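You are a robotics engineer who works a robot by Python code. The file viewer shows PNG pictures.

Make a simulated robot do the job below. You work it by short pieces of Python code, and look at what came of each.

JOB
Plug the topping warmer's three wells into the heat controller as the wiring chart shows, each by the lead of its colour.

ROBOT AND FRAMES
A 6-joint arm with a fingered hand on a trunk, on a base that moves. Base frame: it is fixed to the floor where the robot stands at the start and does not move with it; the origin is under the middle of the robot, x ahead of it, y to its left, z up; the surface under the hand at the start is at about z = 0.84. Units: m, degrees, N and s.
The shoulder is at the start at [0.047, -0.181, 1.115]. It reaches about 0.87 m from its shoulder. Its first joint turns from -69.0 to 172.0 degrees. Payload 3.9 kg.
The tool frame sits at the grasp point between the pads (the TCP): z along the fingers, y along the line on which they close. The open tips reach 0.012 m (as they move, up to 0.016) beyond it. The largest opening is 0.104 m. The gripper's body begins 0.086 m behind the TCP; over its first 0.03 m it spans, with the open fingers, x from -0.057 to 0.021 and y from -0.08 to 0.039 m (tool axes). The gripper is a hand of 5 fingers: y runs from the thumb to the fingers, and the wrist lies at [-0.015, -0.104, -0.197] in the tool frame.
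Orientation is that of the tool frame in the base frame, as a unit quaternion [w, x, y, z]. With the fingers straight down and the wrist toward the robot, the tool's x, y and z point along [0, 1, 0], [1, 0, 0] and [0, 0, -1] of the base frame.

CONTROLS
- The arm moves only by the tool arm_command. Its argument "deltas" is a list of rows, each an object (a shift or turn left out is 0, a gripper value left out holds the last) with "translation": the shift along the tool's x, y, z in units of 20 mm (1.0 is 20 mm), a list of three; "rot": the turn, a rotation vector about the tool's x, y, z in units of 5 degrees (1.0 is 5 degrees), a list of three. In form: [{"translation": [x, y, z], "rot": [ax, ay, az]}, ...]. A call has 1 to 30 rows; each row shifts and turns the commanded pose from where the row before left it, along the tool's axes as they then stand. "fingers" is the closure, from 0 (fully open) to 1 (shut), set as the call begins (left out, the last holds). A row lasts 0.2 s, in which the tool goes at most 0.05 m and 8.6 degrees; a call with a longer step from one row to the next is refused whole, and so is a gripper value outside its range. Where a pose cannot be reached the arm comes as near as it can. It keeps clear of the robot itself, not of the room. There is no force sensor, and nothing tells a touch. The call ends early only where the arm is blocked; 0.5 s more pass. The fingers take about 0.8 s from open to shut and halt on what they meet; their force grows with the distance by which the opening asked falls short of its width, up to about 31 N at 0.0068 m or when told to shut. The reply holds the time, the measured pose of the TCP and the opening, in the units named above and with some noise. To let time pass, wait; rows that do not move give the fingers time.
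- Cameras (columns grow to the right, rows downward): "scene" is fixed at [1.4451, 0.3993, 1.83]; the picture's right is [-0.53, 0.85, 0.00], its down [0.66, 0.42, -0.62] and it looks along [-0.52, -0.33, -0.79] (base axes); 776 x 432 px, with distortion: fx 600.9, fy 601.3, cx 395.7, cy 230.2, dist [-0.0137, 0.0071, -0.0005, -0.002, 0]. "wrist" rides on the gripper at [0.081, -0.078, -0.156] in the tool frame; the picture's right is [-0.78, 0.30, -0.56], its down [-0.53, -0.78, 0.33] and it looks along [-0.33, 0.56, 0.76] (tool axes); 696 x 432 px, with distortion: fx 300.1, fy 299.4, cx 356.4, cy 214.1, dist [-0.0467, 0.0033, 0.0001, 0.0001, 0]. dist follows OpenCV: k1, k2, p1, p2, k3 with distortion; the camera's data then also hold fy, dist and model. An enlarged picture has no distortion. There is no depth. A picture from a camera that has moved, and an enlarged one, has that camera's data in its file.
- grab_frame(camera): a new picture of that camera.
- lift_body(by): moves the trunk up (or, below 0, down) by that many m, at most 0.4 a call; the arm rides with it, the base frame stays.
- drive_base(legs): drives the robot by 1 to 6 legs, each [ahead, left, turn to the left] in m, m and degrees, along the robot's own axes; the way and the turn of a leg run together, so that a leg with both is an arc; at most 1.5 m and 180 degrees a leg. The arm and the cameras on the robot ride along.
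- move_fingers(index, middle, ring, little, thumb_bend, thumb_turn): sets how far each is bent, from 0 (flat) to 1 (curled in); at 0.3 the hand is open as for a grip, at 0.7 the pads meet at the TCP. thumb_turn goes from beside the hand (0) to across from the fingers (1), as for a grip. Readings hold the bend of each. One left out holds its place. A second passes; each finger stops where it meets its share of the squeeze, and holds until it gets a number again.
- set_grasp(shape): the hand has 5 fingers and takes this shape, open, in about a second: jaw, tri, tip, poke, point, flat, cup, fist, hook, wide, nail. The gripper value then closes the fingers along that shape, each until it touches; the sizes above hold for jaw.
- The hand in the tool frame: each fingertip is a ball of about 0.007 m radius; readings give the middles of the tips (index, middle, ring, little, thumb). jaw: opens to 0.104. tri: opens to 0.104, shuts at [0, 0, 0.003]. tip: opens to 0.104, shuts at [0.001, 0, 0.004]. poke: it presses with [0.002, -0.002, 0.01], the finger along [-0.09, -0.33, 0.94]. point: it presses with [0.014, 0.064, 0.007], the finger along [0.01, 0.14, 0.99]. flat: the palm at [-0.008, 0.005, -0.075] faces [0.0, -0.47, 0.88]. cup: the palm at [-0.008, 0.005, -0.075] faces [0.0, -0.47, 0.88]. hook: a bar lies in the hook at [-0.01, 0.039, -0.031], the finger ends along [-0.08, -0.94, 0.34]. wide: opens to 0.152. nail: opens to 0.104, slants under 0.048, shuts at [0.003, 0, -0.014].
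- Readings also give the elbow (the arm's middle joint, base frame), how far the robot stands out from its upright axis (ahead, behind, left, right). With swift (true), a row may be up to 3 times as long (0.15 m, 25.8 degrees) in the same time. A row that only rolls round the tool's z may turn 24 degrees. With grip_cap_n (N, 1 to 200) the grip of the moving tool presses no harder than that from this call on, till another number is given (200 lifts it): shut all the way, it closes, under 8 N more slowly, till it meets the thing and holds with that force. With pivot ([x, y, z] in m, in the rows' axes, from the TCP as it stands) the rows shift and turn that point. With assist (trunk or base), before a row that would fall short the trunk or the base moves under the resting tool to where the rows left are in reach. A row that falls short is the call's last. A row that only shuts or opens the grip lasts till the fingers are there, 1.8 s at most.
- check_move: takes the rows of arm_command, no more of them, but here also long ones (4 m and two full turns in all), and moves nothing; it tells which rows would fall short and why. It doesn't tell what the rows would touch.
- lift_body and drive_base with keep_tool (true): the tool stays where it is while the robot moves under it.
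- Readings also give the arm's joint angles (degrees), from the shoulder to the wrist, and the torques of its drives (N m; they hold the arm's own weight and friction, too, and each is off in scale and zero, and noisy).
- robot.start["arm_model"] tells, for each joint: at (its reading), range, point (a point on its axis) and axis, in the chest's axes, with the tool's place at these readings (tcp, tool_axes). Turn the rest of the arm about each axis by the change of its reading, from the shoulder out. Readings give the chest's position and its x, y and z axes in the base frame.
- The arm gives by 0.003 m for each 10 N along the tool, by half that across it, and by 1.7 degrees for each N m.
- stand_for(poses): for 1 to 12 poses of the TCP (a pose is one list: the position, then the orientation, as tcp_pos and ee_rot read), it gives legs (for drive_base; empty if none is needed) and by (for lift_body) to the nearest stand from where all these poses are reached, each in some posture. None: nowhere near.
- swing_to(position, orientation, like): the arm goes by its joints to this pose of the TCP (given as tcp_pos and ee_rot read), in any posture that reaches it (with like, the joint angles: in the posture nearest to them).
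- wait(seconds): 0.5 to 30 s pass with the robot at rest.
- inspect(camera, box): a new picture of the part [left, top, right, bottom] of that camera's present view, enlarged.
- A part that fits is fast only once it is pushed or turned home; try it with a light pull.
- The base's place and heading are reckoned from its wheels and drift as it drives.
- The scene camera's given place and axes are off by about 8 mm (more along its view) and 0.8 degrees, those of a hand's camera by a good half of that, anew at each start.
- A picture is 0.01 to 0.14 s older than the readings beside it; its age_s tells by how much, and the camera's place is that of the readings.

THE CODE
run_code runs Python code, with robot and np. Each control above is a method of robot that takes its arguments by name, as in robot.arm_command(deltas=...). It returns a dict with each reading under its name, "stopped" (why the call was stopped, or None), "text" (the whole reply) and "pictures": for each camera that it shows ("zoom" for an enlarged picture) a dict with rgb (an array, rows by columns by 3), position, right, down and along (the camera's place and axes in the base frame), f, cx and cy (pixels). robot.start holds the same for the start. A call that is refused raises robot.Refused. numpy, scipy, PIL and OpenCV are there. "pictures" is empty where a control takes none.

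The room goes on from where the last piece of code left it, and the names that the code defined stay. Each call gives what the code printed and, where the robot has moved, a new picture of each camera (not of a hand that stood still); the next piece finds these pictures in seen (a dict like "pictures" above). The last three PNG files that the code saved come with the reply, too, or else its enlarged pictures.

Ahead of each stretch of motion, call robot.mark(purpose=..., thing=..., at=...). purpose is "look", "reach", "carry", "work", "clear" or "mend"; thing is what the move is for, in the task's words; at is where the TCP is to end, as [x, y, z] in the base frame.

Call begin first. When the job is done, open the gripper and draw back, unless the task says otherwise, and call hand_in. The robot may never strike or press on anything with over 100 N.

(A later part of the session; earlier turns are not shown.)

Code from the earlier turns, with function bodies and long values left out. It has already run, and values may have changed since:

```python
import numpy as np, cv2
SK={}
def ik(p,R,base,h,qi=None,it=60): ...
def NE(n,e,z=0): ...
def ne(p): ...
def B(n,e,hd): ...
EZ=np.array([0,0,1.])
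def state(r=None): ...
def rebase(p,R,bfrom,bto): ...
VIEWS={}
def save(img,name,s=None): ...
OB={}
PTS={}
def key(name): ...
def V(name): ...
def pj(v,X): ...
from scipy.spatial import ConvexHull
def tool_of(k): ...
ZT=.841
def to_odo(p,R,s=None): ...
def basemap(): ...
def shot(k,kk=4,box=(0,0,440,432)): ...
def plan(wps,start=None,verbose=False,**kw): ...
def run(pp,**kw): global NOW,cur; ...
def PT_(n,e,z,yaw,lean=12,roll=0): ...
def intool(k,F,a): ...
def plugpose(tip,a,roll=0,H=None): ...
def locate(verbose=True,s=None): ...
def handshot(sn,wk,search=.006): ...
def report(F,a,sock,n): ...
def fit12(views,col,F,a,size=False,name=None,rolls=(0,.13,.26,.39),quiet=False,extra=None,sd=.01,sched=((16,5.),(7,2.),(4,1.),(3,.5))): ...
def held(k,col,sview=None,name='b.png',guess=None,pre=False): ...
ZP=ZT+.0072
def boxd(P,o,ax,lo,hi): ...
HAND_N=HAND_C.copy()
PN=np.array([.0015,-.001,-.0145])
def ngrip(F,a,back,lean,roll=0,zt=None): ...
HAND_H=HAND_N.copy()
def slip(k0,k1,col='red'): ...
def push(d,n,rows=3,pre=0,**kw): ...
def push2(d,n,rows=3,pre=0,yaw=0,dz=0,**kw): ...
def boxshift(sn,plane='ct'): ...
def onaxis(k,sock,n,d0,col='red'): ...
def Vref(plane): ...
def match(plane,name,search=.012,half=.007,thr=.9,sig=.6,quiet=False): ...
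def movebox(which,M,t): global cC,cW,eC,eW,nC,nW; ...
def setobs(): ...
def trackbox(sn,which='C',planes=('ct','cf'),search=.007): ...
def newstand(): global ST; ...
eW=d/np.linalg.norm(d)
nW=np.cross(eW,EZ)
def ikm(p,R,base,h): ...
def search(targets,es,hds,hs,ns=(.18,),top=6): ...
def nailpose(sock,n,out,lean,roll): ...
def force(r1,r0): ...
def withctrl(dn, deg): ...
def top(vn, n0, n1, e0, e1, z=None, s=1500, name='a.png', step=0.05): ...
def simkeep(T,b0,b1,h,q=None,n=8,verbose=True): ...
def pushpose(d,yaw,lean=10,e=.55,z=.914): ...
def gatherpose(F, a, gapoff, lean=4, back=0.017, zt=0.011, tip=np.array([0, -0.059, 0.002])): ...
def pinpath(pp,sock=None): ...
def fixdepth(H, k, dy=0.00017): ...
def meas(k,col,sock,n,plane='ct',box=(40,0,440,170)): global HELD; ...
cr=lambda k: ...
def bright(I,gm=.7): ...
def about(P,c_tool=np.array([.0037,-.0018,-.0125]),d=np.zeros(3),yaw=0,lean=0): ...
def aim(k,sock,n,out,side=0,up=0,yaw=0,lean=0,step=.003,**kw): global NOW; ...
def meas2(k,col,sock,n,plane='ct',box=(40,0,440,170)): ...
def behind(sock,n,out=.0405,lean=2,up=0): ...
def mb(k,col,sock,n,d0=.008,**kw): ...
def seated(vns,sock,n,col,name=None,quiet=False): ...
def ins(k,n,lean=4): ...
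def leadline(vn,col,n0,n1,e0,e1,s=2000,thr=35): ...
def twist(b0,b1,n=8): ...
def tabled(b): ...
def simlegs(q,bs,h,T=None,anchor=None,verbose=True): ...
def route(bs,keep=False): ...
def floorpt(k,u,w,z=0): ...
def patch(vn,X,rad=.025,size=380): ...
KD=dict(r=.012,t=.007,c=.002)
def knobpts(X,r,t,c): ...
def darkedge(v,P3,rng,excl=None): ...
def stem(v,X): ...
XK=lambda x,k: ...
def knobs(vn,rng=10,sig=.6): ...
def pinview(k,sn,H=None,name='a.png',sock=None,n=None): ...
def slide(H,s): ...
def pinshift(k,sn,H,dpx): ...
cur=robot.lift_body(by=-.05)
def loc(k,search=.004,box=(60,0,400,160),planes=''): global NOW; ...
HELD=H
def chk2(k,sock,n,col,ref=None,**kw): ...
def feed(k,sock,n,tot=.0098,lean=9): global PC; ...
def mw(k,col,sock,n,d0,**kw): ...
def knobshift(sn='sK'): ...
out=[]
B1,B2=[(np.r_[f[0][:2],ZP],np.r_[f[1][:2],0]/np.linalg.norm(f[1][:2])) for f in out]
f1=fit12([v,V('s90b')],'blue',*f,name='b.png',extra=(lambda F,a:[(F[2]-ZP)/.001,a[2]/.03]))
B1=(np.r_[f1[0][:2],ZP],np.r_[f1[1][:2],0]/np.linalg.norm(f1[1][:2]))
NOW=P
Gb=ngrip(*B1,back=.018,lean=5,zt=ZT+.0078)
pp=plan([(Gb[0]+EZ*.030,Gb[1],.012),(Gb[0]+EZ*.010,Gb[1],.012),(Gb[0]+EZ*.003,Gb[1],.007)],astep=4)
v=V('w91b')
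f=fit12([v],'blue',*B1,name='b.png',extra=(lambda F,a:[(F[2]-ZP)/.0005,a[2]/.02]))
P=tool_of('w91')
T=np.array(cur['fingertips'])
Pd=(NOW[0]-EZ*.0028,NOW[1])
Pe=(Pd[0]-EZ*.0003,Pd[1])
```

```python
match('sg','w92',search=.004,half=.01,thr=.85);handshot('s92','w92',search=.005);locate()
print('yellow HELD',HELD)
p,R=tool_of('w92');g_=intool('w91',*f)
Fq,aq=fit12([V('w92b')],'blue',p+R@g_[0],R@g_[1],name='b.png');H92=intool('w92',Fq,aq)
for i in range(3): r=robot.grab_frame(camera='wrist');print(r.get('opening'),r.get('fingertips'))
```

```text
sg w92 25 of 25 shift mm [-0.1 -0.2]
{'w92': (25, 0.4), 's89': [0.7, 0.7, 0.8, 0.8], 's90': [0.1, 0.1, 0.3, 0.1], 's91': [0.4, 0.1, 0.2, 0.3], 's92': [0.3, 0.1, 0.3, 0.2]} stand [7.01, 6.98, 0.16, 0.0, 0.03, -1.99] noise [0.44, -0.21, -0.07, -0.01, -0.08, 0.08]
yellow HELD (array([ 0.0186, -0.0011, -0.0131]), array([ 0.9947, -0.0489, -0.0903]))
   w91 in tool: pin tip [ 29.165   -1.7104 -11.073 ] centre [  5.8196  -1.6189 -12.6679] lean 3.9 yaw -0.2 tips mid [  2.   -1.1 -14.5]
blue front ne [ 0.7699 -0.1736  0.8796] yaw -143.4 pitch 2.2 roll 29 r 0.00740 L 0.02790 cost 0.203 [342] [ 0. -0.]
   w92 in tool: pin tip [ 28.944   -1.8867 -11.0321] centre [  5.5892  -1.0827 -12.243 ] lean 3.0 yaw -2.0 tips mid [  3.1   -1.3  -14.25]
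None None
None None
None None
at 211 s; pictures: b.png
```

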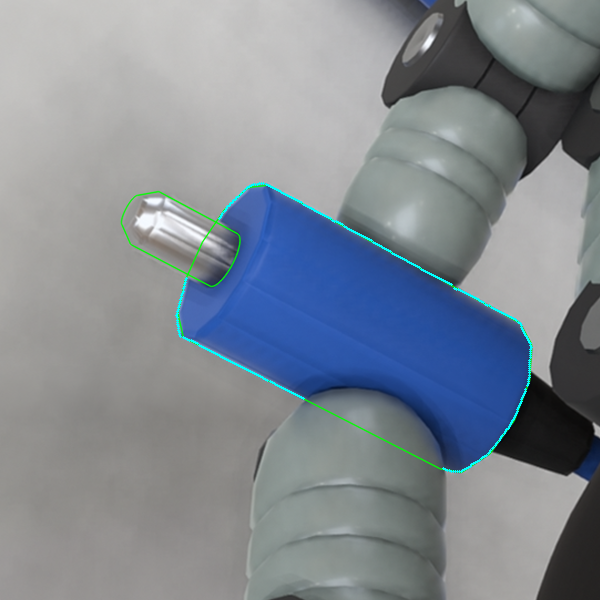

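```python
ks=[k for k in VIEWS if k[0]=='w' and k.endswith('b')]
for k in ks:
    r=VIEWS[k]['reading'];T=np.array(r['fingertips'])
    if r['opening']<.016 and int(key(k)[1:])>55: print(k,r['opening'],T[0],T[4],round(np.linalg.norm(T[0]-T[4]),4))
```

```text
w56b 0.0068 [ 0.0034  0.0088 -0.0136] [ 0.001  -0.013  -0.0158] 0.022
w57b 0.0056 [ 0.0041  0.0089 -0.0125] [-0.0001 -0.0129 -0.0149] 0.0223
w59b 0.0043 [ 0.003   0.0076 -0.0127] [ 0.0032 -0.0122 -0.015 ] 0.0199
w61b 0.0021 [ 0.0044  0.0071 -0.0131] [ 0.0006 -0.0127 -0.0158] 0.0203
w62b 0.0075 [ 0.0043  0.0113 -0.0125] [ 0.0021 -0.0123 -0.016 ] 0.024
w63b 0.0046 [ 0.0037  0.0073 -0.0149] [ 0.0033 -0.0088 -0.0159] 0.0161
w65b 0.0033 [ 0.0039  0.0054 -0.0151] [ 0.0035 -0.0087 -0.016 ] 0.0141
w71b 0.0109 [ 0.0038  0.0117 -0.0137] [ 0.0033 -0.0141 -0.0162] 0.0259
w74b 0.0097 [ 0.004   0.0111 -0.0135] [ 0.0032 -0.0142 -0.0144] 0.0253
w75b 0.0096 [ 0.004   0.0111 -0.0135] [ 0.0021 -0.0145 -0.0151] 0.0257
w76b 0.0096 [ 0.004   0.0111 -0.0135] [ 0.0021 -0.0145 -0.0151] 0.0257
w77b 0.0096 [ 0.004   0.0111 -0.0135] [ 0.0021 -0.0145 -0.0151] 0.0257
w78b 0.0096 [ 0.004   0.0111 -0.0135] [ 0.0021 -0.0145 -0.0151] 0.0257
w79b 0.0096 [ 0.004   0.0111 -0.0135] [ 0.0021 -0.0145 -0.0151] 0.0257
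w80b 0.0096 [ 0.0027  0.0107 -0.0142] [ 0.0021 -0.0145 -0.0151] 0.0252
w81b 0.0089 [ 0.004   0.0095 -0.0134] [ 0.0005 -0.012  -0.0159] 0.0219
w82b 0.0075 [ 0.0056  0.0099 -0.014 ] [ 0.0005 -0.012  -0.0159] 0.0226
w84b 0.0011 [ 0.0045  0.0061 -0.0131] [ 0.002  -0.0104 -0.0156] 0.0169
w85b 0.001 [ 0.0045  0.0061 -0.0131] [ 0.002  -0.0104 -0.0156] 0.0169
w92b 0.0098 [ 0.004   0.0113 -0.0139] [ 0.0022 -0.0139 -0.0146] 0.0253
at 211 s; pictures: none, as the robot has not moved
```

```python
save(bright(np.hstack([cr('w74b'),cr('w78b'),cr('w92b')])),'a.png')
for k in ('w74','w78'):
    p,R=tool_of(k);Fq,aq=fit12([V(k+'b')],'yellow',p+R@HELD[0],R@HELD[1],quiet=True);intool(k,Fq,aq)
print(np.round(ne(np.r_[basemap()[:2],0]),3),basemap()[2],state()[2:] )
search(ins('compote',nW),es=(-.2,-.14,-.08,0,.08),hds=(125,135,145,155),hs=(.10,),ns=(1.42,),top=8)
```

```text
w74 in tool: pin tip [ 28.9622  -2.0314 -15.3868] centre [  5.6503  -1.434  -13.4476] lean -4.8 yaw -1.5 tips mid [  3.6   -1.55 -13.95]
   w78 in tool: pin tip [ 29.2916  -3.064  -16.8785] centre [  6.0445  -1.8739 -14.4883] lean -5.9 yaw -2.9 tips mid [  3.05  -1.7  -14.3 ]
[ 1.431 -0.397  0.   ] 168.31166561372407 ([1.2287, -0.8796, 170.3], 0.10440000000000005, array([ 34.9,   7.1,   0. ,  79.1, -14.7, -79.9,  41.7]))
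(np.float64(25.6), 1.42, -0.14, 145, 0.1, [([47, 26, 48, -14, -76, 69], (0.098, 'warmer')), ([52, 24, 39, -16, -70, 71], (0.088, 'warmer')), ([53, 28, 57, -13, -89, 62], (0.186, 'knobs'))])
(np.float64(23.4), 1.42, -0.08, 135, 0.1, [([49, 9, 51, -26, -79, 68], (0.098, 'warmer')), ([53, 8, 43, -27, -74, 72], (0.088, 'warmer')), ([55, 10, 59, -25, -92, 61], (0.186, 'knobs'))])
(np.float64(20.0), 1.42, -0.2, 155, 0.1, [([46, 41, 37, -3, -69, 68], (0.098, 'warmer')), ([57, 39, 22, -9, -59, 69], (0.088, 'warmer')), ([49, 45, 49, -1, -83, 63], (0.186, 'knobs'))])
(np.float64(19.8), 1.42, -0.14, 155, 0.1, [([32, 41, 62, 1, -83, 76], (0.098, 'warmer')), ([37, 39, 55, -2, -78, 76], (0.088, 'warmer')), ([37, 46, 70, 3, -95, 71], (0.186, 'knobs'))])
(np.float64(16.1), 1.42, -0.08, 145, 0.1, [([39, 22, 65, -16, -87, 71], (0.098, 'warmer')), ([43, 21, 58, -17, -82, 73], (0.088, 'warmer')), ([46, 24, 72, -15, -99, 64], (0.18, 'table'))])
(np.float64(15.0), 1.42, -0.08, 125, 0.1, [([59, -2, 33, -34, -71, 71], (0.098, 'warmer')), ([67, -2, 17, -35, -62, 78], (0.088, 'warmer')), ([63, -2, 44, -32, -84, 62], (0.186, 'knobs'))])
(np.float64(14.8), 1.42, 0, 135, 0.1, [([41, 2, 67, -32, -88, 69], (0.098, 'warmer')), ([44, 1, 62, -32, -84, 72], (0.088, 'warmer')), ([48, 2, 74, -33, -100, 61], (0.165, 'table'))])
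(np.float64(10.6), 1.42, 0.08, 135, 0.1, [([35, -8, 77, -41, -93, 69], (0.098, 'warmer')), ([37, -8, 72, -41, -89, 72], (0.088, 'warmer')), ([43, -8, 83, -43, -104, 60], (0.148, 'table'))])
at 211 s; pictures: a.png
```

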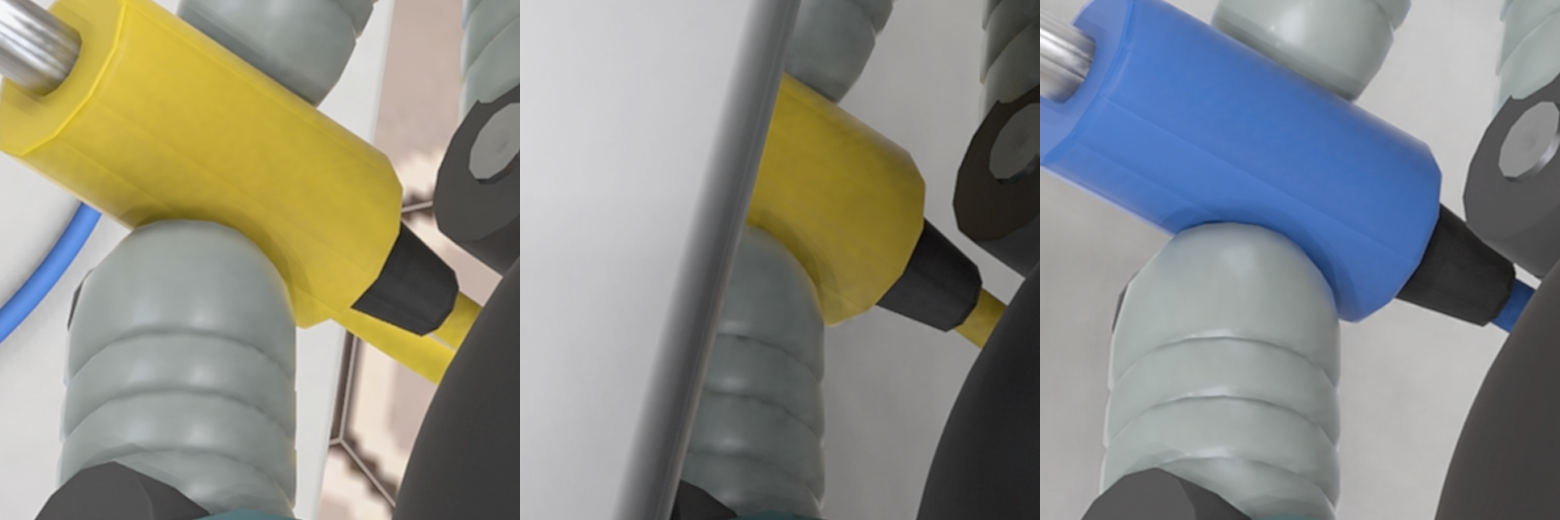

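```python
HAND=HAND_H
HELD=slide(H92,.0021)
NOW=(tool_of('w92')[0],tool_of('w92')[1])
bF=B(1.42,-.11,141)
Thi=nailpose(SK['compote'],nW,.040,4,0);Thi=(Thi[0]+EZ*.105,Thi[1]);print(ne(Thi[0]))
b0=basemap();T0=rebase(*Thi,bF,b0);print(ne(T0[0]),np.degrees(np.arctan2(T0[1][1,0],T0[1][0,0])))
pp=plan([(NOW[0]+EZ*.03+NE(0,.004,0)-NE(0,0,0),NOW[1],.015),(T0[0],T0[1],.022)],astep=4.5)
h=state()[3]
q=ik(*T0,b0,h,np.radians(0)+state()[4])[0];print(q)
for mid in (B(1.435,-.37,146),):
    simlegs(q,[b0,mid,bF],h,anchor=B2[0])
    for b_ in twist(b0,mid)[1]+twist(mid,bF)[1]: print(np.round(ne(rebase(*T0,b0,b_)[0]),3),end=' ')
```

```text
[1.0048 0.5527 0.9671]
[0.7584 0.0017 0.9671] -179.84288249713978
rows 10 err,marg,arm,hand,dq [np.float64(0.0001), 22, (0.086, 'table', 0), (0.0389, 'table', 11, 0), 6] end q [ 54.  20.  58. -19. -91.  62.]
check: every row is in reach
[ 54.2105  19.9006   0.      57.7226 -19.1027 -90.6856  62.0837]
  to [ 1.44 -0.37] 146 tcp [0.964 0.254 0.967] 158 err,marg,arm,hand,body,table,lead,J4 [0, 99, (0.146, 'table'), (0.0509, 'warmer', 1), 34.9, 0.063, 0.465, 58, 58] [ 54.  20.  58. -19. -91.  62.]
  to [ 1.42 -0.11] 141 tcp [1.005 0.553 0.967] 153 err,marg,arm,hand,body,table,lead,J4 [0, 99, (0.186, 'knobs'), (0.0554, 'warmer', 11), 34.9, 0.036, 0.742, 58, 58] [ 54.  20.  58. -19. -91.  62.]
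[0.758 0.002 0.967] [0.781 0.042 0.967] [0.807 0.082 0.967] [0.834 0.12  0.967] [0.864 0.156 0.967] [0.895 0.19  0.967] [0.929 0.223 0.967] [0.964 0.254 0.967] [0.964 0.254 0.967] [0.968 0.297 0.967] [0.973 0.34  0.967] [0.978 0.382 0.967] [0.984 0.425 0.967] [0.99  0.468 0.967] [0.997 0.51  0.967] [1.005 0.553 0.967]
at 211 s; pictures: scene, wrist
```

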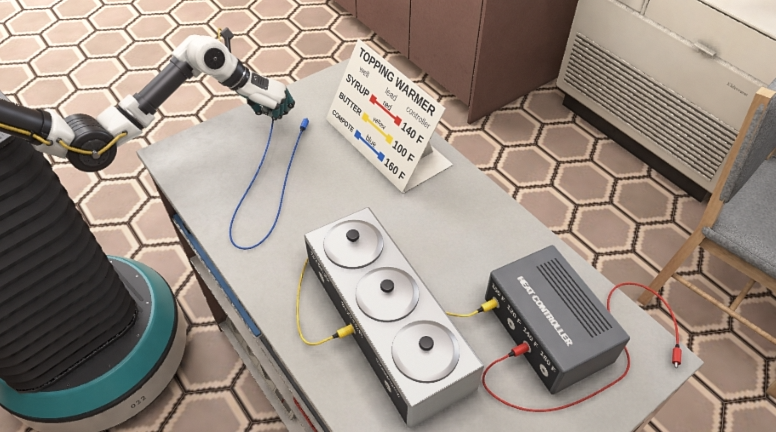

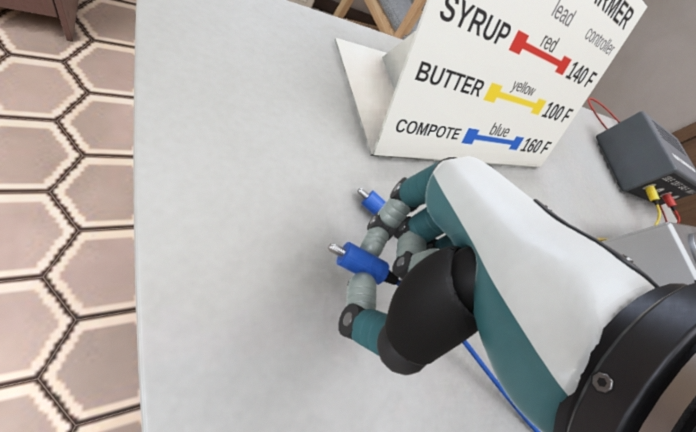

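```python
Tmid=PT_(1.015,.43,.972,163,4)
T0=rebase(*Tmid,bF,b0);print(ne(T0[0]),np.degrees(np.arctan2(T0[1][1,0],T0[1][0,0])))
pp=plan([(NOW[0]+EZ*.025,NOW[1],.013),(T0[0],T0[1],.02)],astep=4.5)
q=ik(*T0,b0,h,state()[4])[0];mid=B(1.438,-.33,150)
simlegs(q,[b0,mid,bF],h,anchor=B2[0])
for b_ in twist(b0,mid)[1]+twist(mid,bF)[1]: print(np.round(ne(rebase(*T0,b0,b_)[0]),3),end=' ')
robot.mark(purpose='carry',thing='blue lead, first plug, to COMPOTE',at=to_odo(*Thi)[0].tolist())
run(pp,fingers=1.0,grip_cap_n=7)
shot('w93b',6,(290,205,420,340));save(bright(np.hstack([cr('w92b'),cr('w93b')])),'a.png')
```

```text
[ 0.8238 -0.1026  0.972 ] -169.68833438627593
rows 8 err,marg,arm,hand,dq [np.float64(0.0001), 11, (0.086, 'table', 0), (0.0389, 'table', 11, 0), 4] end q [  40.   11.   88.  -23. -104.   54.]
check: every row is in reach
  to [ 1.44 -0.33] 150 tcp [0.954 0.14  0.972] 172 err,marg,arm,hand,body,table,lead,J4 [0, 99, (0.093, 'table'), (0.0911, 'warmer', 1), 26.0, 0.057, 0.374, 88, 88] [  40.   11.   88.  -23. -104.   54.]
  to [ 1.42 -0.11] 141 tcp [1.015 0.43  0.972] 163 err,marg,arm,hand,body,table,lead,J4 [0, 99, (0.143, 'table'), (0.0615, 'warmer', 1), 26.0, 0.036, 0.639, 88, 88] [  40.   11.   88.  -23. -104.   54.]
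[ 0.824 -0.103  0.972] [ 0.837 -0.066  0.972] [ 0.853 -0.029  0.972] [0.87  0.006 0.972] [0.888 0.041 0.972] [0.909 0.075 0.972] [0.93  0.108 0.972] [0.954 0.14  0.972] [0.954 0.14  0.972] [0.959 0.182 0.972] [0.966 0.224 0.972] [0.974 0.265 0.972] [0.983 0.307 0.972] [0.993 0.348 0.972] [1.003 0.389 0.972] [1.015 0.43  0.972] {'stopped': None, 'time_s': 213.4, 'tcp_pos': [0.7475, -0.4035, 0.9725], 'ee_rot': [-0.033, -0.107, 0.994, -0.004], 'opening': 0.0099, 'bend': [0.74, 1.0, 1.0, 1.0, 0.5, 1.0], 'joint angles': [41.2, 10.5, 0.0, 88.5, -23.4, -104.8, 53.5], 'robot x, y, heading': [1.2287, -0.8796, 170.3], 'chest position': [1.2442, -0.8789, 1.223]}
tips [[0.004, 0.0113, -0.0139], [-0.0085, -0.0021, -0.0593], [-0.0253, -0.0046, -0.0654], [-0.0372, -0.006, -0.0706], [0.0022, -0.0139, -0.0146]]
torques [12.4, 2.52, -0.76, 6.66, -1.01, 0.48, 0.0]
miss mm [-2.0483  0.2225  0.6802] [-0.0109 -0.1721 -0.0102]
at 214 s; pictures: scene, wrist, a.png
```

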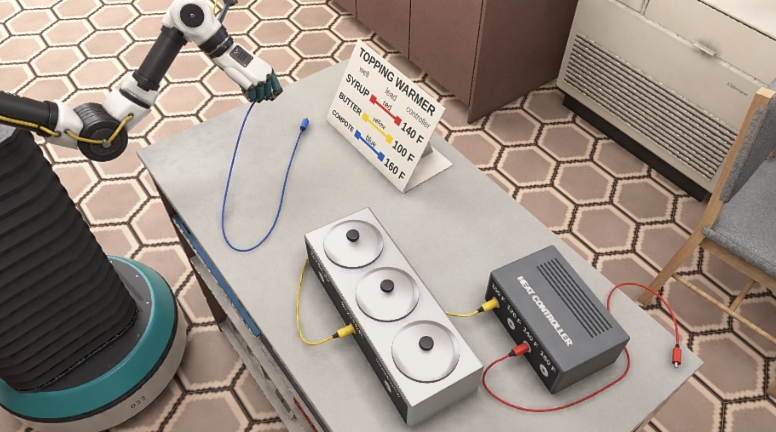

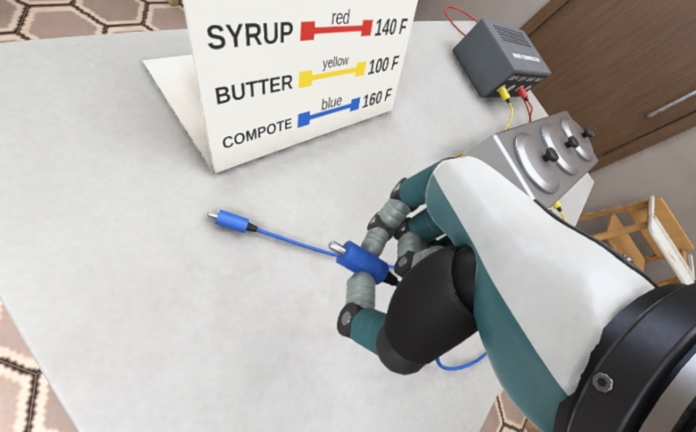

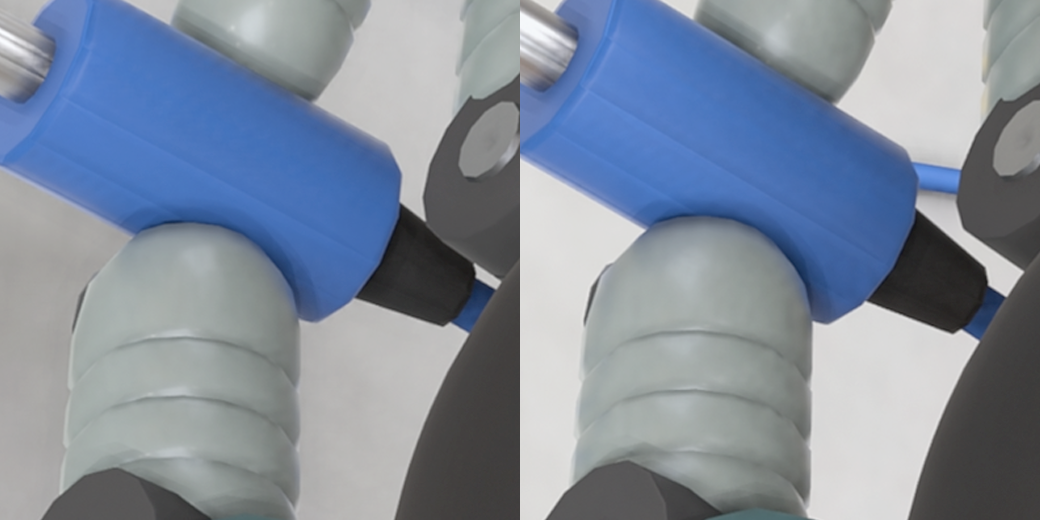

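```python
bF=B(1.425,-.11,141)
route([mid,bF])
shot('w94b',6,(290,205,420,340));save(bright(np.hstack([cr('w93b'),cr('w94b')])),'a.png')
```

```text
legs [[ -0.007  -0.067 -18.312]
 [  0.064  -0.211  -9.   ]]
{'stopped': None, 'time_s': 216.8, 'tcp_pos': [1.113, 0.0405, 0.9725], 'ee_rot': [-0.034, 0.131, 0.991, 0.003], 'opening': 0.0098, 'bend': [0.74, 1.0, 1.0, 1.0, 0.5, 1.0], 'joint angles': [41.1, 10.6, 0.0, 88.5, -23.3, -104.8, 53.6], 'robot x, y, heading': [1.3183, -0.6107, 142.7], 'chest position': [1.3321, -0.6115, 1.2234]}
tips [[0.004, 0.0113, -0.0139], [-0.0085, -0.0021, -0.0593], [-0.0253, -0.0041, -0.0665], [-0.0371, -0.006, -0.0712], [0.0022, -0.0139, -0.0146]]
[]
base ne [ 1.4285 -0.1132  0.    ] 140.71166323344104 tcp ne [1.0262 0.4288 0.972 ] reading [1.0227 0.4357 0.9725]
at 217 s; pictures: scene, wrist, a.png
```

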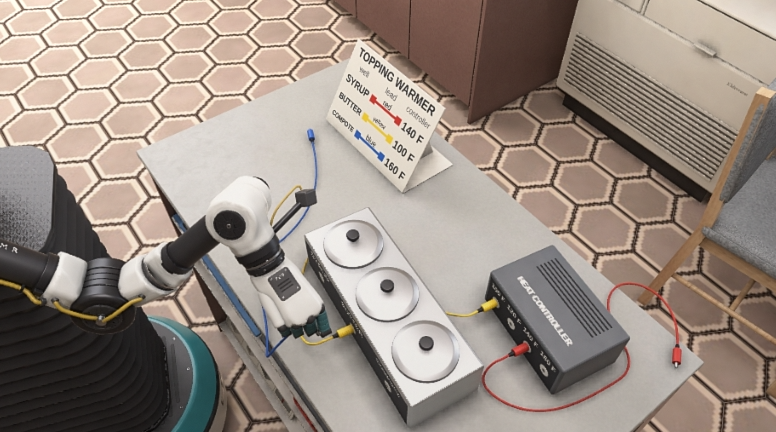

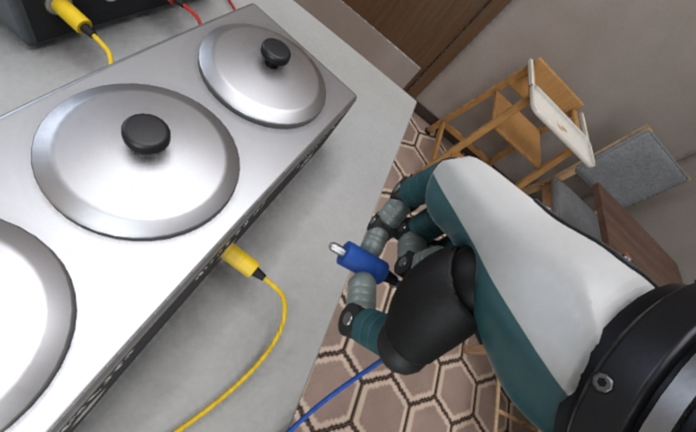

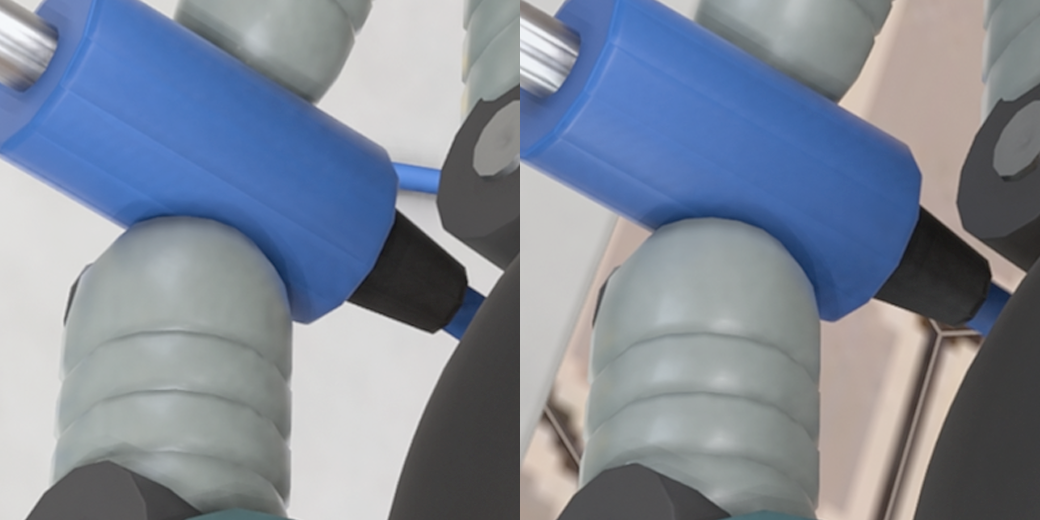

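```python
shot('w94',4,(60,0,420,240))
handshot('s94','w94',search=.015);locate();knobs('w94',rng=8);locate();knobs('w94',rng=3);locate()
P=tool_of('w94');print(ne(P[0]),np.degrees(np.arctan2(P[1][1,0],P[1][0,0])))
H94=held('w94b','blue',guess=H92) if False else None
p,R=P;Fq,aq=fit12([V('w94b')],'blue',p+R@H92[0],R@H92[1],name='b.png');H94=intool('w94',Fq,aq)
save(V('s94'),'a.png')
```

```text
{'s94': [0.1, 0.0, 0.0, 0.1]} stand [10.44, 3.52, -0.01, 0.0, -0.0, -2.2] noise [0.01, 0.03, 0.01, -0.01, 0.01, 0.0]
knobs w94 {'butter': (58, [-0.17, 0.49], 0.34), 'compote': (62, [-0.46, 0.15], 0.17)}
{'w94': (2, 0.06), 's94': [0.1, 0.2, 0.2, 0.1]} stand [11.25, 4.14, 0.04, 0.0, 0.01, -2.37] noise [0.05, -0.01, -0.05, 0.01, -0.05, 0.05]
knobs w94 {'butter': (58, [0.0, 0.0], 0.35), 'compote': (62, [-0.02, -0.0], 0.15)}
{'w94': (2, 0.06), 's94': [0.1, 0.2, 0.2, 0.1]} stand [11.26, 4.14, 0.03, 0.0, 0.01, -2.37] noise [0.05, -0.01, -0.05, 0.01, -0.05, 0.05]
[1.027  0.4324 0.9722] 162.4887119623562
blue front ne [1.0077 0.43   0.9853] yaw 163.8 pitch 2.5 roll 29 r 0.00740 L 0.02790 cost 0.205 [345] [ 0. -0.]
   w94 in tool: pin tip [ 29.5796  -1.5779 -11.5027] centre [  6.1934  -1.0353 -12.0951] lean 1.5 yaw -1.3 tips mid [  3.1   -1.3  -14.25]
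at 217 s; pictures: b.png, a.png
```

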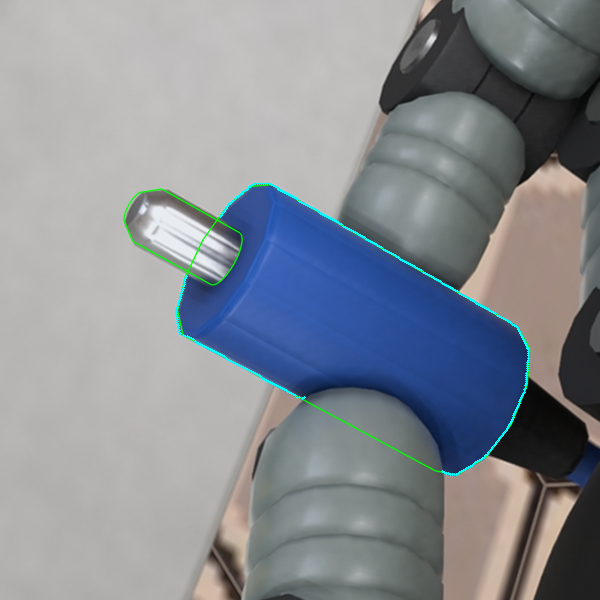

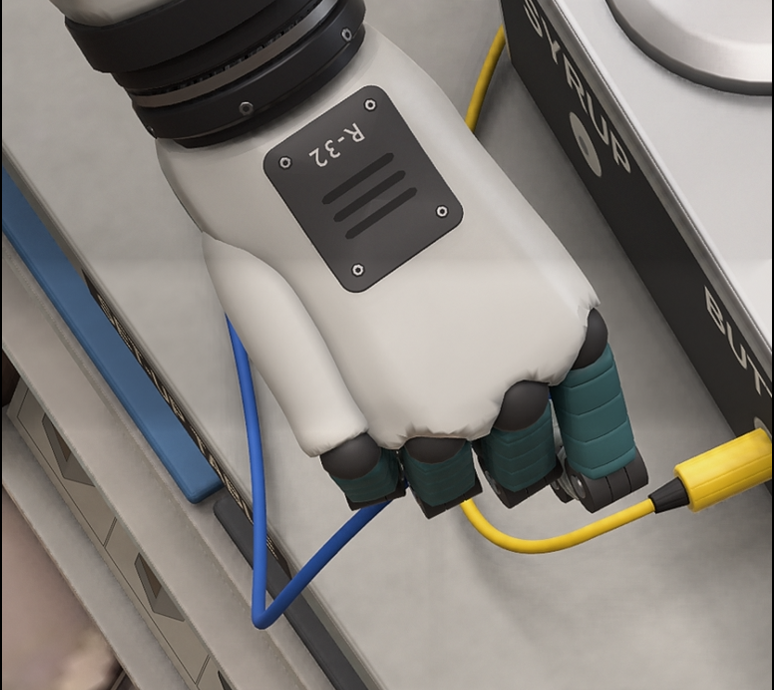

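```python
HELD=slide(H94,.0018);NOW=P
sock,n=SK['compote'],nW
Tp=plugpose(sock+.008*n,-n+np.tan(np.radians(3))*EZ)
print(ne(Tp[0]))
pp=plan([(Tp[0]+n*.006+EZ*.075-eW*.035,Tp[1],.022),(Tp[0]+n*.006+EZ*.03,Tp[1],.018),(Tp[0]+n*.002+EZ*.005,Tp[1],.012),(Tp[0],Tp[1],.005)],astep=4)
print([np.round(ne(p[0]),3) for p in pp])
robot.mark(purpose='carry',thing='blue lead, first plug, to COMPOTE',at=to_odo(*Tp)[0].tolist())
run(pp)
```

```text
[1.0004 0.5523 0.8644]
rows 11 err,marg,arm,hand,dq [0, 12, (0.095, 'warmer', 11), (0.0224, 'warmer', 2, 11), 7] end q [ 54.  17.  38. -23. -73.  72.]
check: every row is in reach
[array([1.027, 0.432, 0.972]), array([1.019, 0.456, 0.967]), array([1.012, 0.477, 0.961]), array([1.007, 0.495, 0.953]), array([1.004, 0.511, 0.943]), array([1.002, 0.525, 0.933]), array([1.004, 0.538, 0.919]), array([1.006, 0.549, 0.904]), array([1.006, 0.552, 0.891]), array([1.004, 0.552, 0.878]), array([1.002, 0.552, 0.869]), array([1.   , 0.552, 0.864])]
{'stopped': None, 'time_s': 220.6, 'tcp_pos': [1.1262, 0.1629, 0.8646], 'ee_rot': [-0.039, 0.225, 0.973, 0.008], 'opening': 0.0098, 'bend': [0.74, 1.0, 1.0, 1.0, 0.5, 1.0], 'joint angles': [52.1, 16.7, 0.0, 43.4, -22.3, -76.0, 71.2], 'robot x, y, heading': [1.3183, -0.6108, 142.7], 'chest position': [1.3316, -0.6119, 1.2234]}
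tips [[0.004, 0.0113, -0.0139], [-0.0085, -0.0021, -0.0593], [-0.0253, -0.0041, -0.0665], [-0.0371, -0.006, -0.0712], [0.0022, -0.0139, -0.0146]]
torques [13.06, 6.0, -0.74, 8.09, -1.11, 0.27, -0.06]
miss mm [-0.2954  0.6697  0.1828] [0.0169 0.1321 0.0714]
at 221 s; pictures: scene, wrist
```

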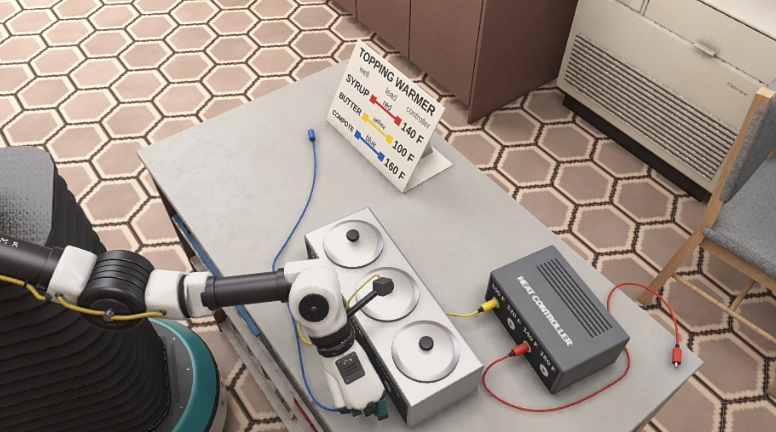

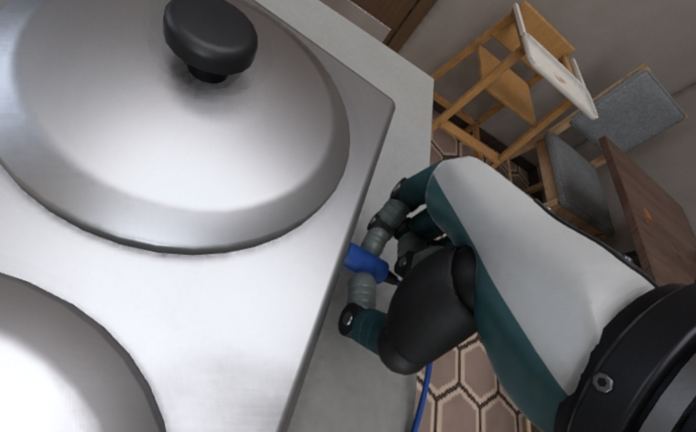

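```python
r_free=cur
chk2('w95',sock,n,'blue',ref='w94b')
pinview('w95','s95b',sock=sock,n=n,name='b.png')
```

```text
knobs w95 {'compote': (22, [0.06, -0.99], 0.59)}
{'w94': (2, 0.07), 'w95': (1, 2.41), 's94': [0.1, 0.2, 0.1, 0.1], 's95': [0.0, 0.3, 0.5, 0.3]} stand [10.78, 4.85, -0.24, 0.0, 0.0, -2.35] noise [-0.78, -0.44, 0.71, -0.04, 0.09, -0.07]
tool vs commanded [-0.1192  1.573  -0.1649] force [0. 0. 0.] tips [0.004, 0.0113, -0.0139] [0.0022, -0.0139, -0.0146]
PIN TIP vs socket: out 7.17 side 1.37 up -0.17 mm; yaw -0.0 pitch 3.0
at 221 s; pictures: a.png, b.png
```

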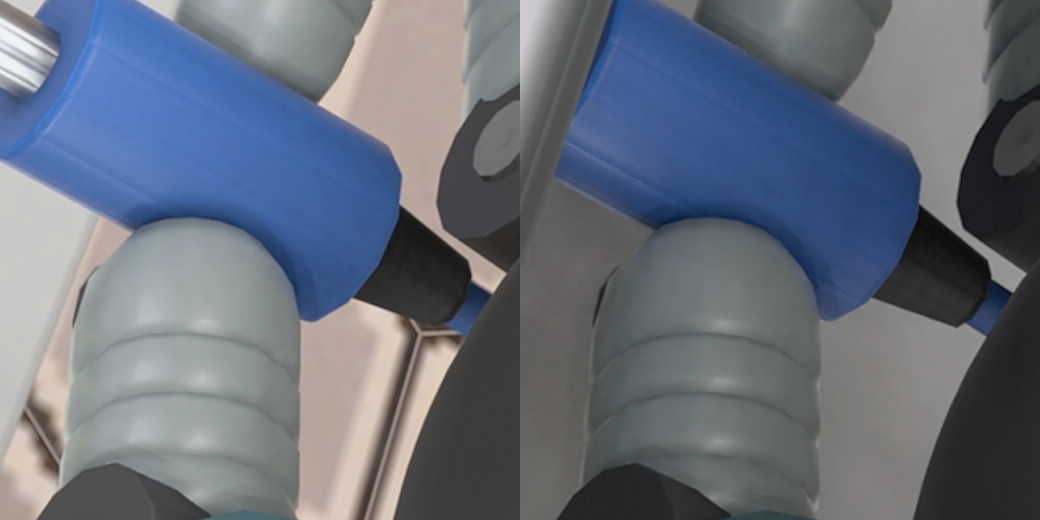

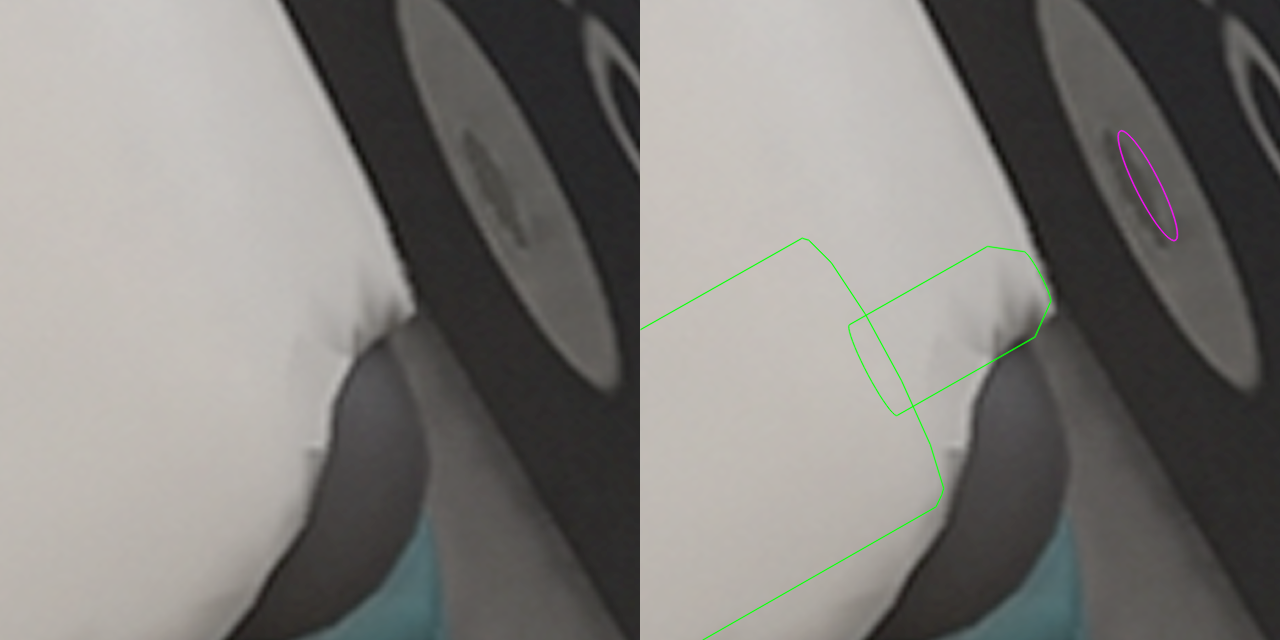

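```python
# depth bias of single-view fit, from plugs lying on the table
for k,g_ in (('w89b',out[0]),('w89b',out[1]),('w90b',B1),('w91b',B1)):
    v=V(k);Fq,aq=fit12([v],'blue',*g_,quiet=True,sd=.02);c=Fq-.014*aq;d=c-v['position'];dist=np.linalg.norm(d)
    s_=(ZT+.00715-c[2])/(d[2]/dist);print(k,'dist %.3f  z %.4f pitch %.1f slide %.4f  ratio %.4f'%(dist,c[2],np.degrees(np.arcsin(aq[2])),s_,s_/dist))
shot('w95c',3,(0,0,440,432))
v=V('w95c');I=v['rgb'].copy()
P3=knobpts(PTS['kncompote'],**KD);Pp=pj(v,P3);cv2.polylines(I,[np.round(Pp[ConvexHull(Pp).vertices]*16).astype(np.int32)],True,(0,255,0),1,cv2.LINE_AA,4)
save(bright(I),'a.png')
print(KD)
```

```text
w89b dist 0.323  z 0.8450 pitch 1.5 slide 0.0004  ratio 0.0013
w89b dist 0.334  z 0.8451 pitch 1.7 slide 0.0005  ratio 0.0015
w90b dist 0.227  z 0.8461 pitch 2.3 slide 0.0018  ratio 0.0078
w91b dist 0.176  z 0.8466 pitch 1.9 slide 0.0023  ratio 0.0131
{'r': np.float64(0.011839349113719904), 't': np.float64(0.0067272985817915555), 'c': np.float64(0.0025284415642392068)}
at 221 s; pictures: a.png
```

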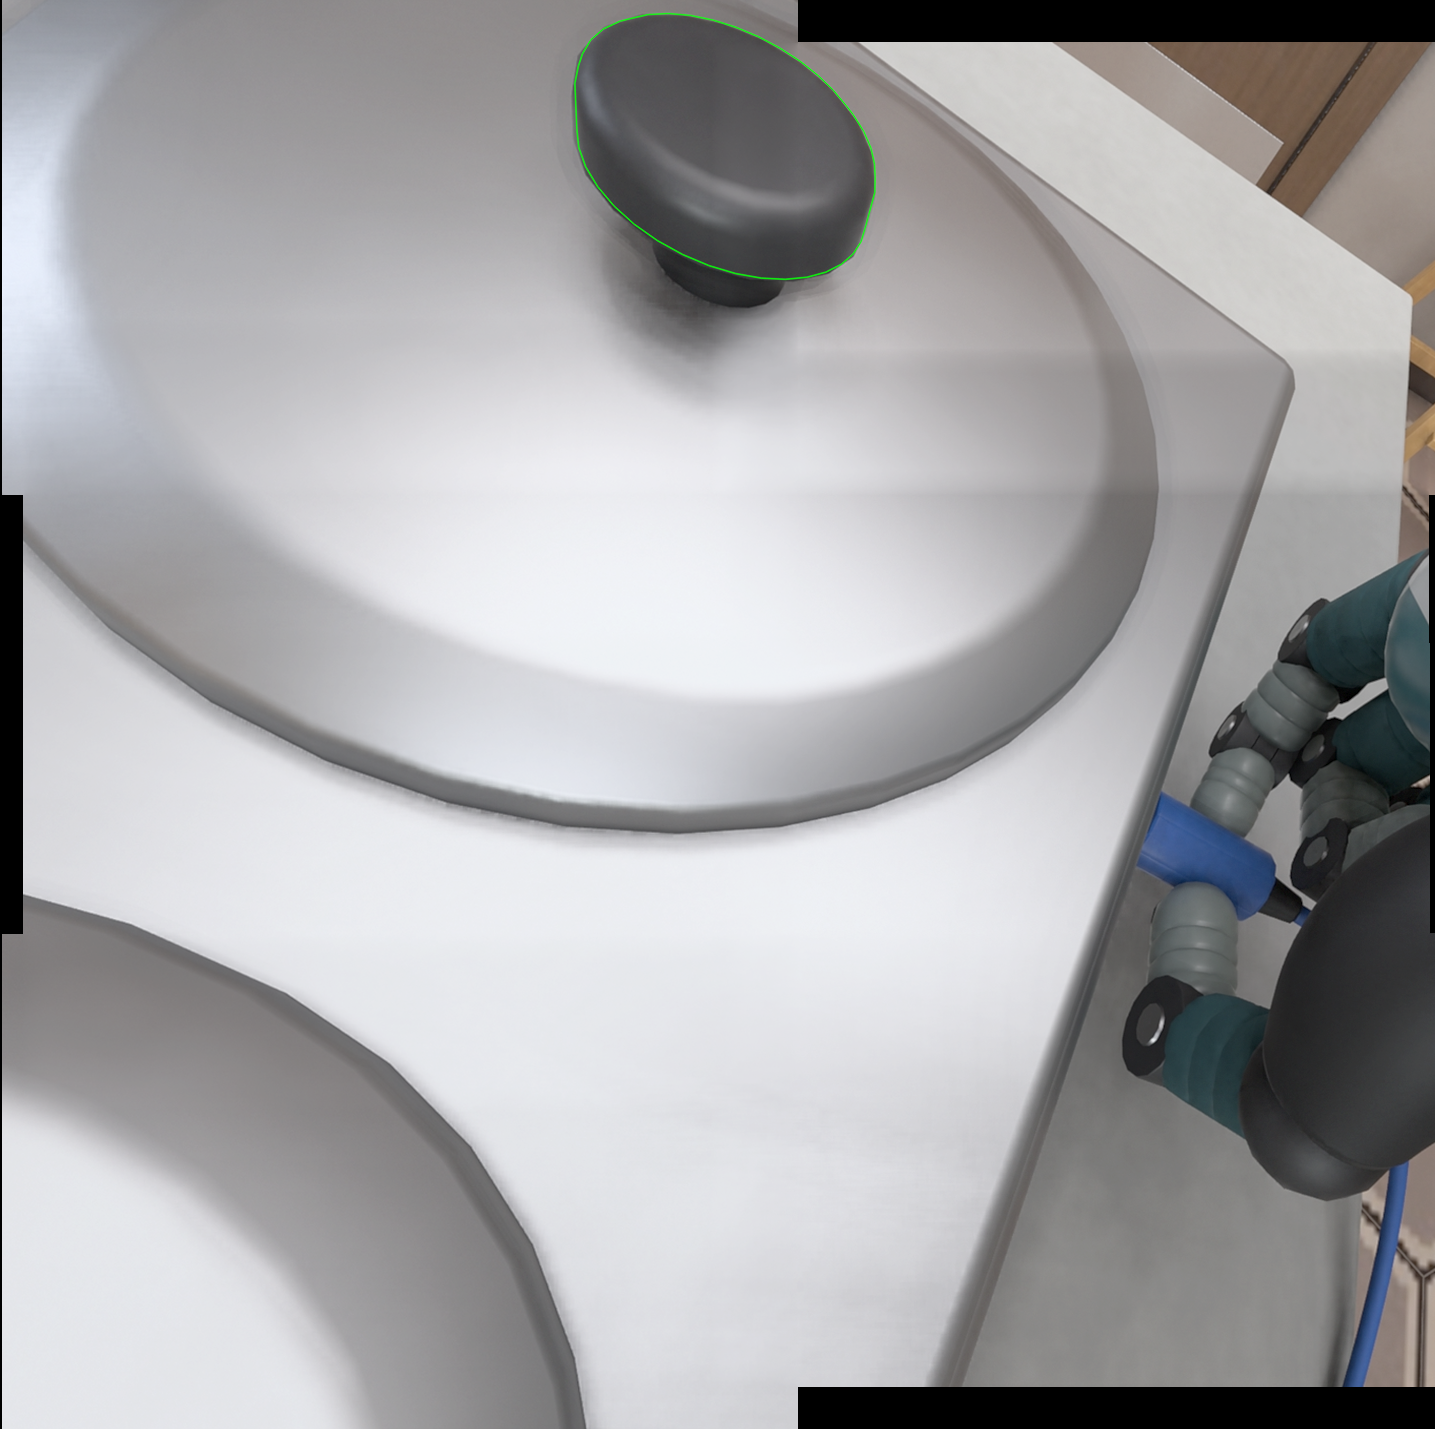

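```python
OB.pop(('w95','kncompote'),None)
knobs('w95c',rng=3);locate();knobs('w95c',rng=2);locate()
HELD=slide(H94,.0021)
p,R=tool_of('w95');report(p+R@HELD[0],R@HELD[1],sock,n);print((p-NOW[0])*1000)
```

```text
knobs w95c {'compote': (63, [-0.08, 0.06], 0.55)}
{'w94': (2, 0.07), 'w95c': (1, 0.41), 's94': [0.1, 0.2, 0.1, 0.1], 's95': [0.0, 0.3, 0.5, 0.3]} stand [10.81, 4.87, -0.22, 0.0, 0.0, -2.35] noise [-0.75, -0.47, 0.67, -0.04, 0.09, -0.07]
knobs w95c {'compote': (63, [-0.03, -0.02], 0.56)}
{'w94': (2, 0.07), 'w95c': (1, 0.41), 's94': [0.1, 0.2, 0.1, 0.1], 's95': [0.0, 0.3, 0.5, 0.3]} stand [10.81, 4.87, -0.22, 0.0, 0.0, -2.35] noise [-0.75, -0.47, 0.67, -0.04, 0.09, -0.07]
PIN TIP vs socket: out 7.27 side 1.55 up -0.35 mm; yaw -0.0 pitch 3.0
[-0.0832  1.6034 -0.085 ]
at 221 s; pictures: none, as the robot has not moved
```

```python
robot.mark(purpose='work',thing='blue plug into COMPOTE',at=to_odo(NOW[0]-n*.017,NOW[1])[0].tolist())
aim('w95',sock,n,.002)
def chk3(k,sock,n,ref):
    shot(k,3,(0,0,440,300));handshot('s'+k[1:],k,search=.004);locate(False);knobs(k,rng=3);locate()
    p,R=tool_of(k);shot(k+'b',6,(290,205,420,340));print('tool vs commanded',(p-NOW[0])*1000,'force',force(cur,r_free),'tips',cur['fingertips'][0],cur['fingertips'][4]);report(p+R@HELD[0],R@HELD[1],sock,n)
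    save(bright(np.hstack([cr(ref),cr(k+'b')])),'a.png')
chk3('w96',sock,n,'w95b')
```

```text
move out/side/up mm -5.27381005648008 -1.548275104985057 0.34736029197868223 [(0.0164, 'warmer', 2), (0.031, 'lids', 3)]
{'stopped': None, 'time_s': 221.4, 'tcp_pos': [1.1197, 0.1633, 0.8651], 'ee_rot': [-0.039, 0.225, 0.973, 0.008], 'opening': 0.0098, 'bend': [0.74, 1.0, 1.0, 1.0, 0.5, 1.0], 'joint angles': [53.0, 16.3, 0.0, 41.9, -22.9, -75.5, 71.7], 'robot x, y, heading': [1.3183, -0.6108, 142.7], 'chest position': [1.332, -0.6124, 1.2217]}
tips [[0.004, 0.0113, -0.0139], [-0.0085, -0.0021, -0.0593], [-0.0253, -0.0041, -0.0665], [-0.0371, -0.006, -0.0712], [0.0022, -0.0139, -0.0146]]
torques [13.44, 4.32, -0.14, 7.55, -1.22, 0.37, 0.01]
miss mm [-1.6752 -0.4707  0.1963] [0.1537 0.0654 0.0937]
knobs w96 {'compote': (52, [0.59, -1.29], 0.52)}
{'w95c': (1, 0.4), 'w96': (1, 0.26), 's94': [0.1, 0.2, 0.1, 0.1], 's95': [0.0, 0.3, 0.5, 0.3], 's96': [0.0, 0.2, 0.2, 0.1]} stand [10.86, 4.59, -0.5, 0.0, 0.0, -2.38] noise [-0.43, 0.92, 0.47, -0.08, 0.05, -0.04]
tool vs commanded [ 0.6361 -0.953  -0.5835] force [-0.7  0.4 -0.4] tips [0.004, 0.0113, -0.0139] [0.0022, -0.0139, -0.0146]
PIN TIP vs socket: out 3.00 side -0.57 up -0.58 mm; yaw -0.0 pitch 3.0
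at 221 s; pictures: scene, wrist, a.png
```

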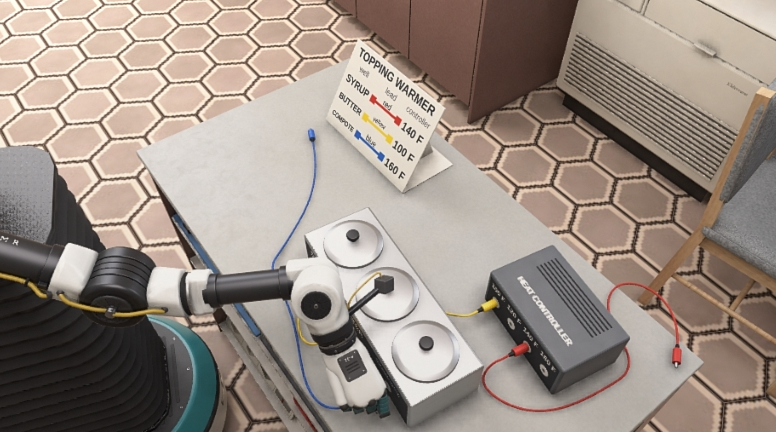

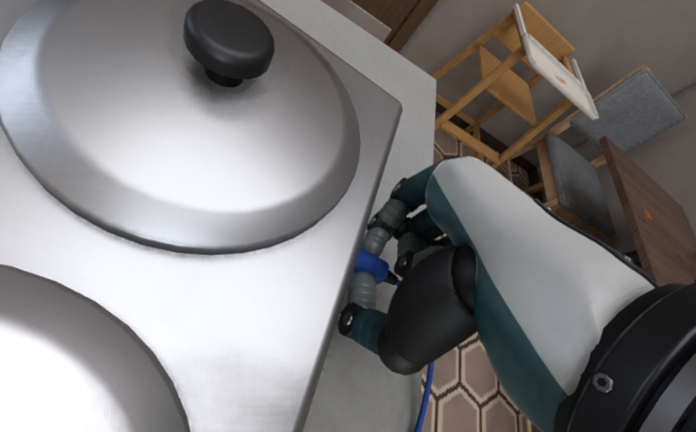

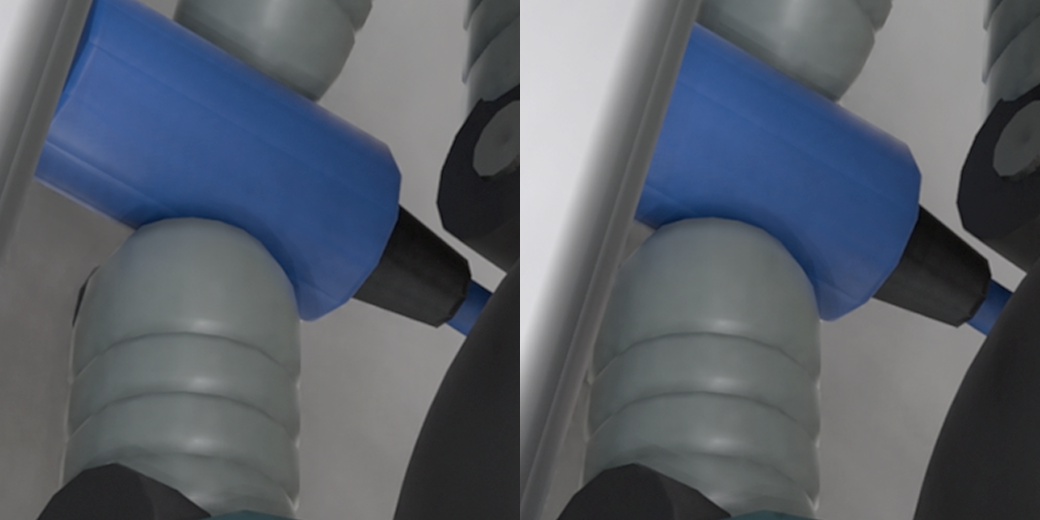

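```python
r_free=cur
aim('w96',sock,n,-.0022,side=-.00015,up=-.0001,step=.0015)
chk3('w97',sock,n,'w96b')
```

```text
move out/side/up mm -5.201874512121882 0.4161824351991002 0.48111815818752124 [(0.0122, 'warmer', 2), (0.027, 'lids', 3)]
{'stopped': None, 'time_s': 222.5, 'tcp_pos': [1.1172, 0.1652, 0.8655], 'ee_rot': [-0.038, 0.226, 0.973, 0.009], 'opening': 0.0101, 'bend': [0.74, 1.0, 1.0, 1.0, 0.5, 1.0], 'joint angles': [54.4, 16.0, 0.0, 39.5, -23.5, -74.6, 72.1], 'robot x, y, heading': [1.3183, -0.6108, 142.7], 'chest position': [1.3328, -0.6113, 1.2232]}
tips [[0.004, 0.0113, -0.0139], [-0.0085, -0.0021, -0.0593], [-0.0253, -0.0041, -0.0665], [-0.0371, -0.006, -0.0712], [0.0012, -0.0124, -0.016]]
torques [14.74, 2.26, -0.23, 8.08, -1.2, 0.74, 0.12]
miss mm [-0.308  -0.6435  0.4238] [ 0.1941 -0.0643 -0.0517]
knobs w97 {'compote': (63, [0.04, 0.15], 0.35)}
{'w97': (1, 0.18), 's94': [0.1, 0.2, 0.1, 0.1], 's95': [0.0, 0.3, 0.5, 0.3], 's96': [0.0, 0.2, 0.2, 0.1], 's97': [0.1, 0.2, 0.2, 0.2]} stand [10.91, 4.39, -0.44, 0.0, 0.0, -2.37] noise [0.38, 0.43, -0.26, 0.02, -0.04, 0.03]
tool vs commanded [ 0.6409 -0.3561  0.3791] force [-2.1 -0.8  1.1] tips [0.004, 0.0113, -0.0139] [0.0012, -0.0124, -0.016]
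PIN TIP vs socket: out -1.45 side -0.17 up 0.33 mm; yaw -0.0 pitch 3.1
at 223 s; pictures: scene, wrist, a.png
```

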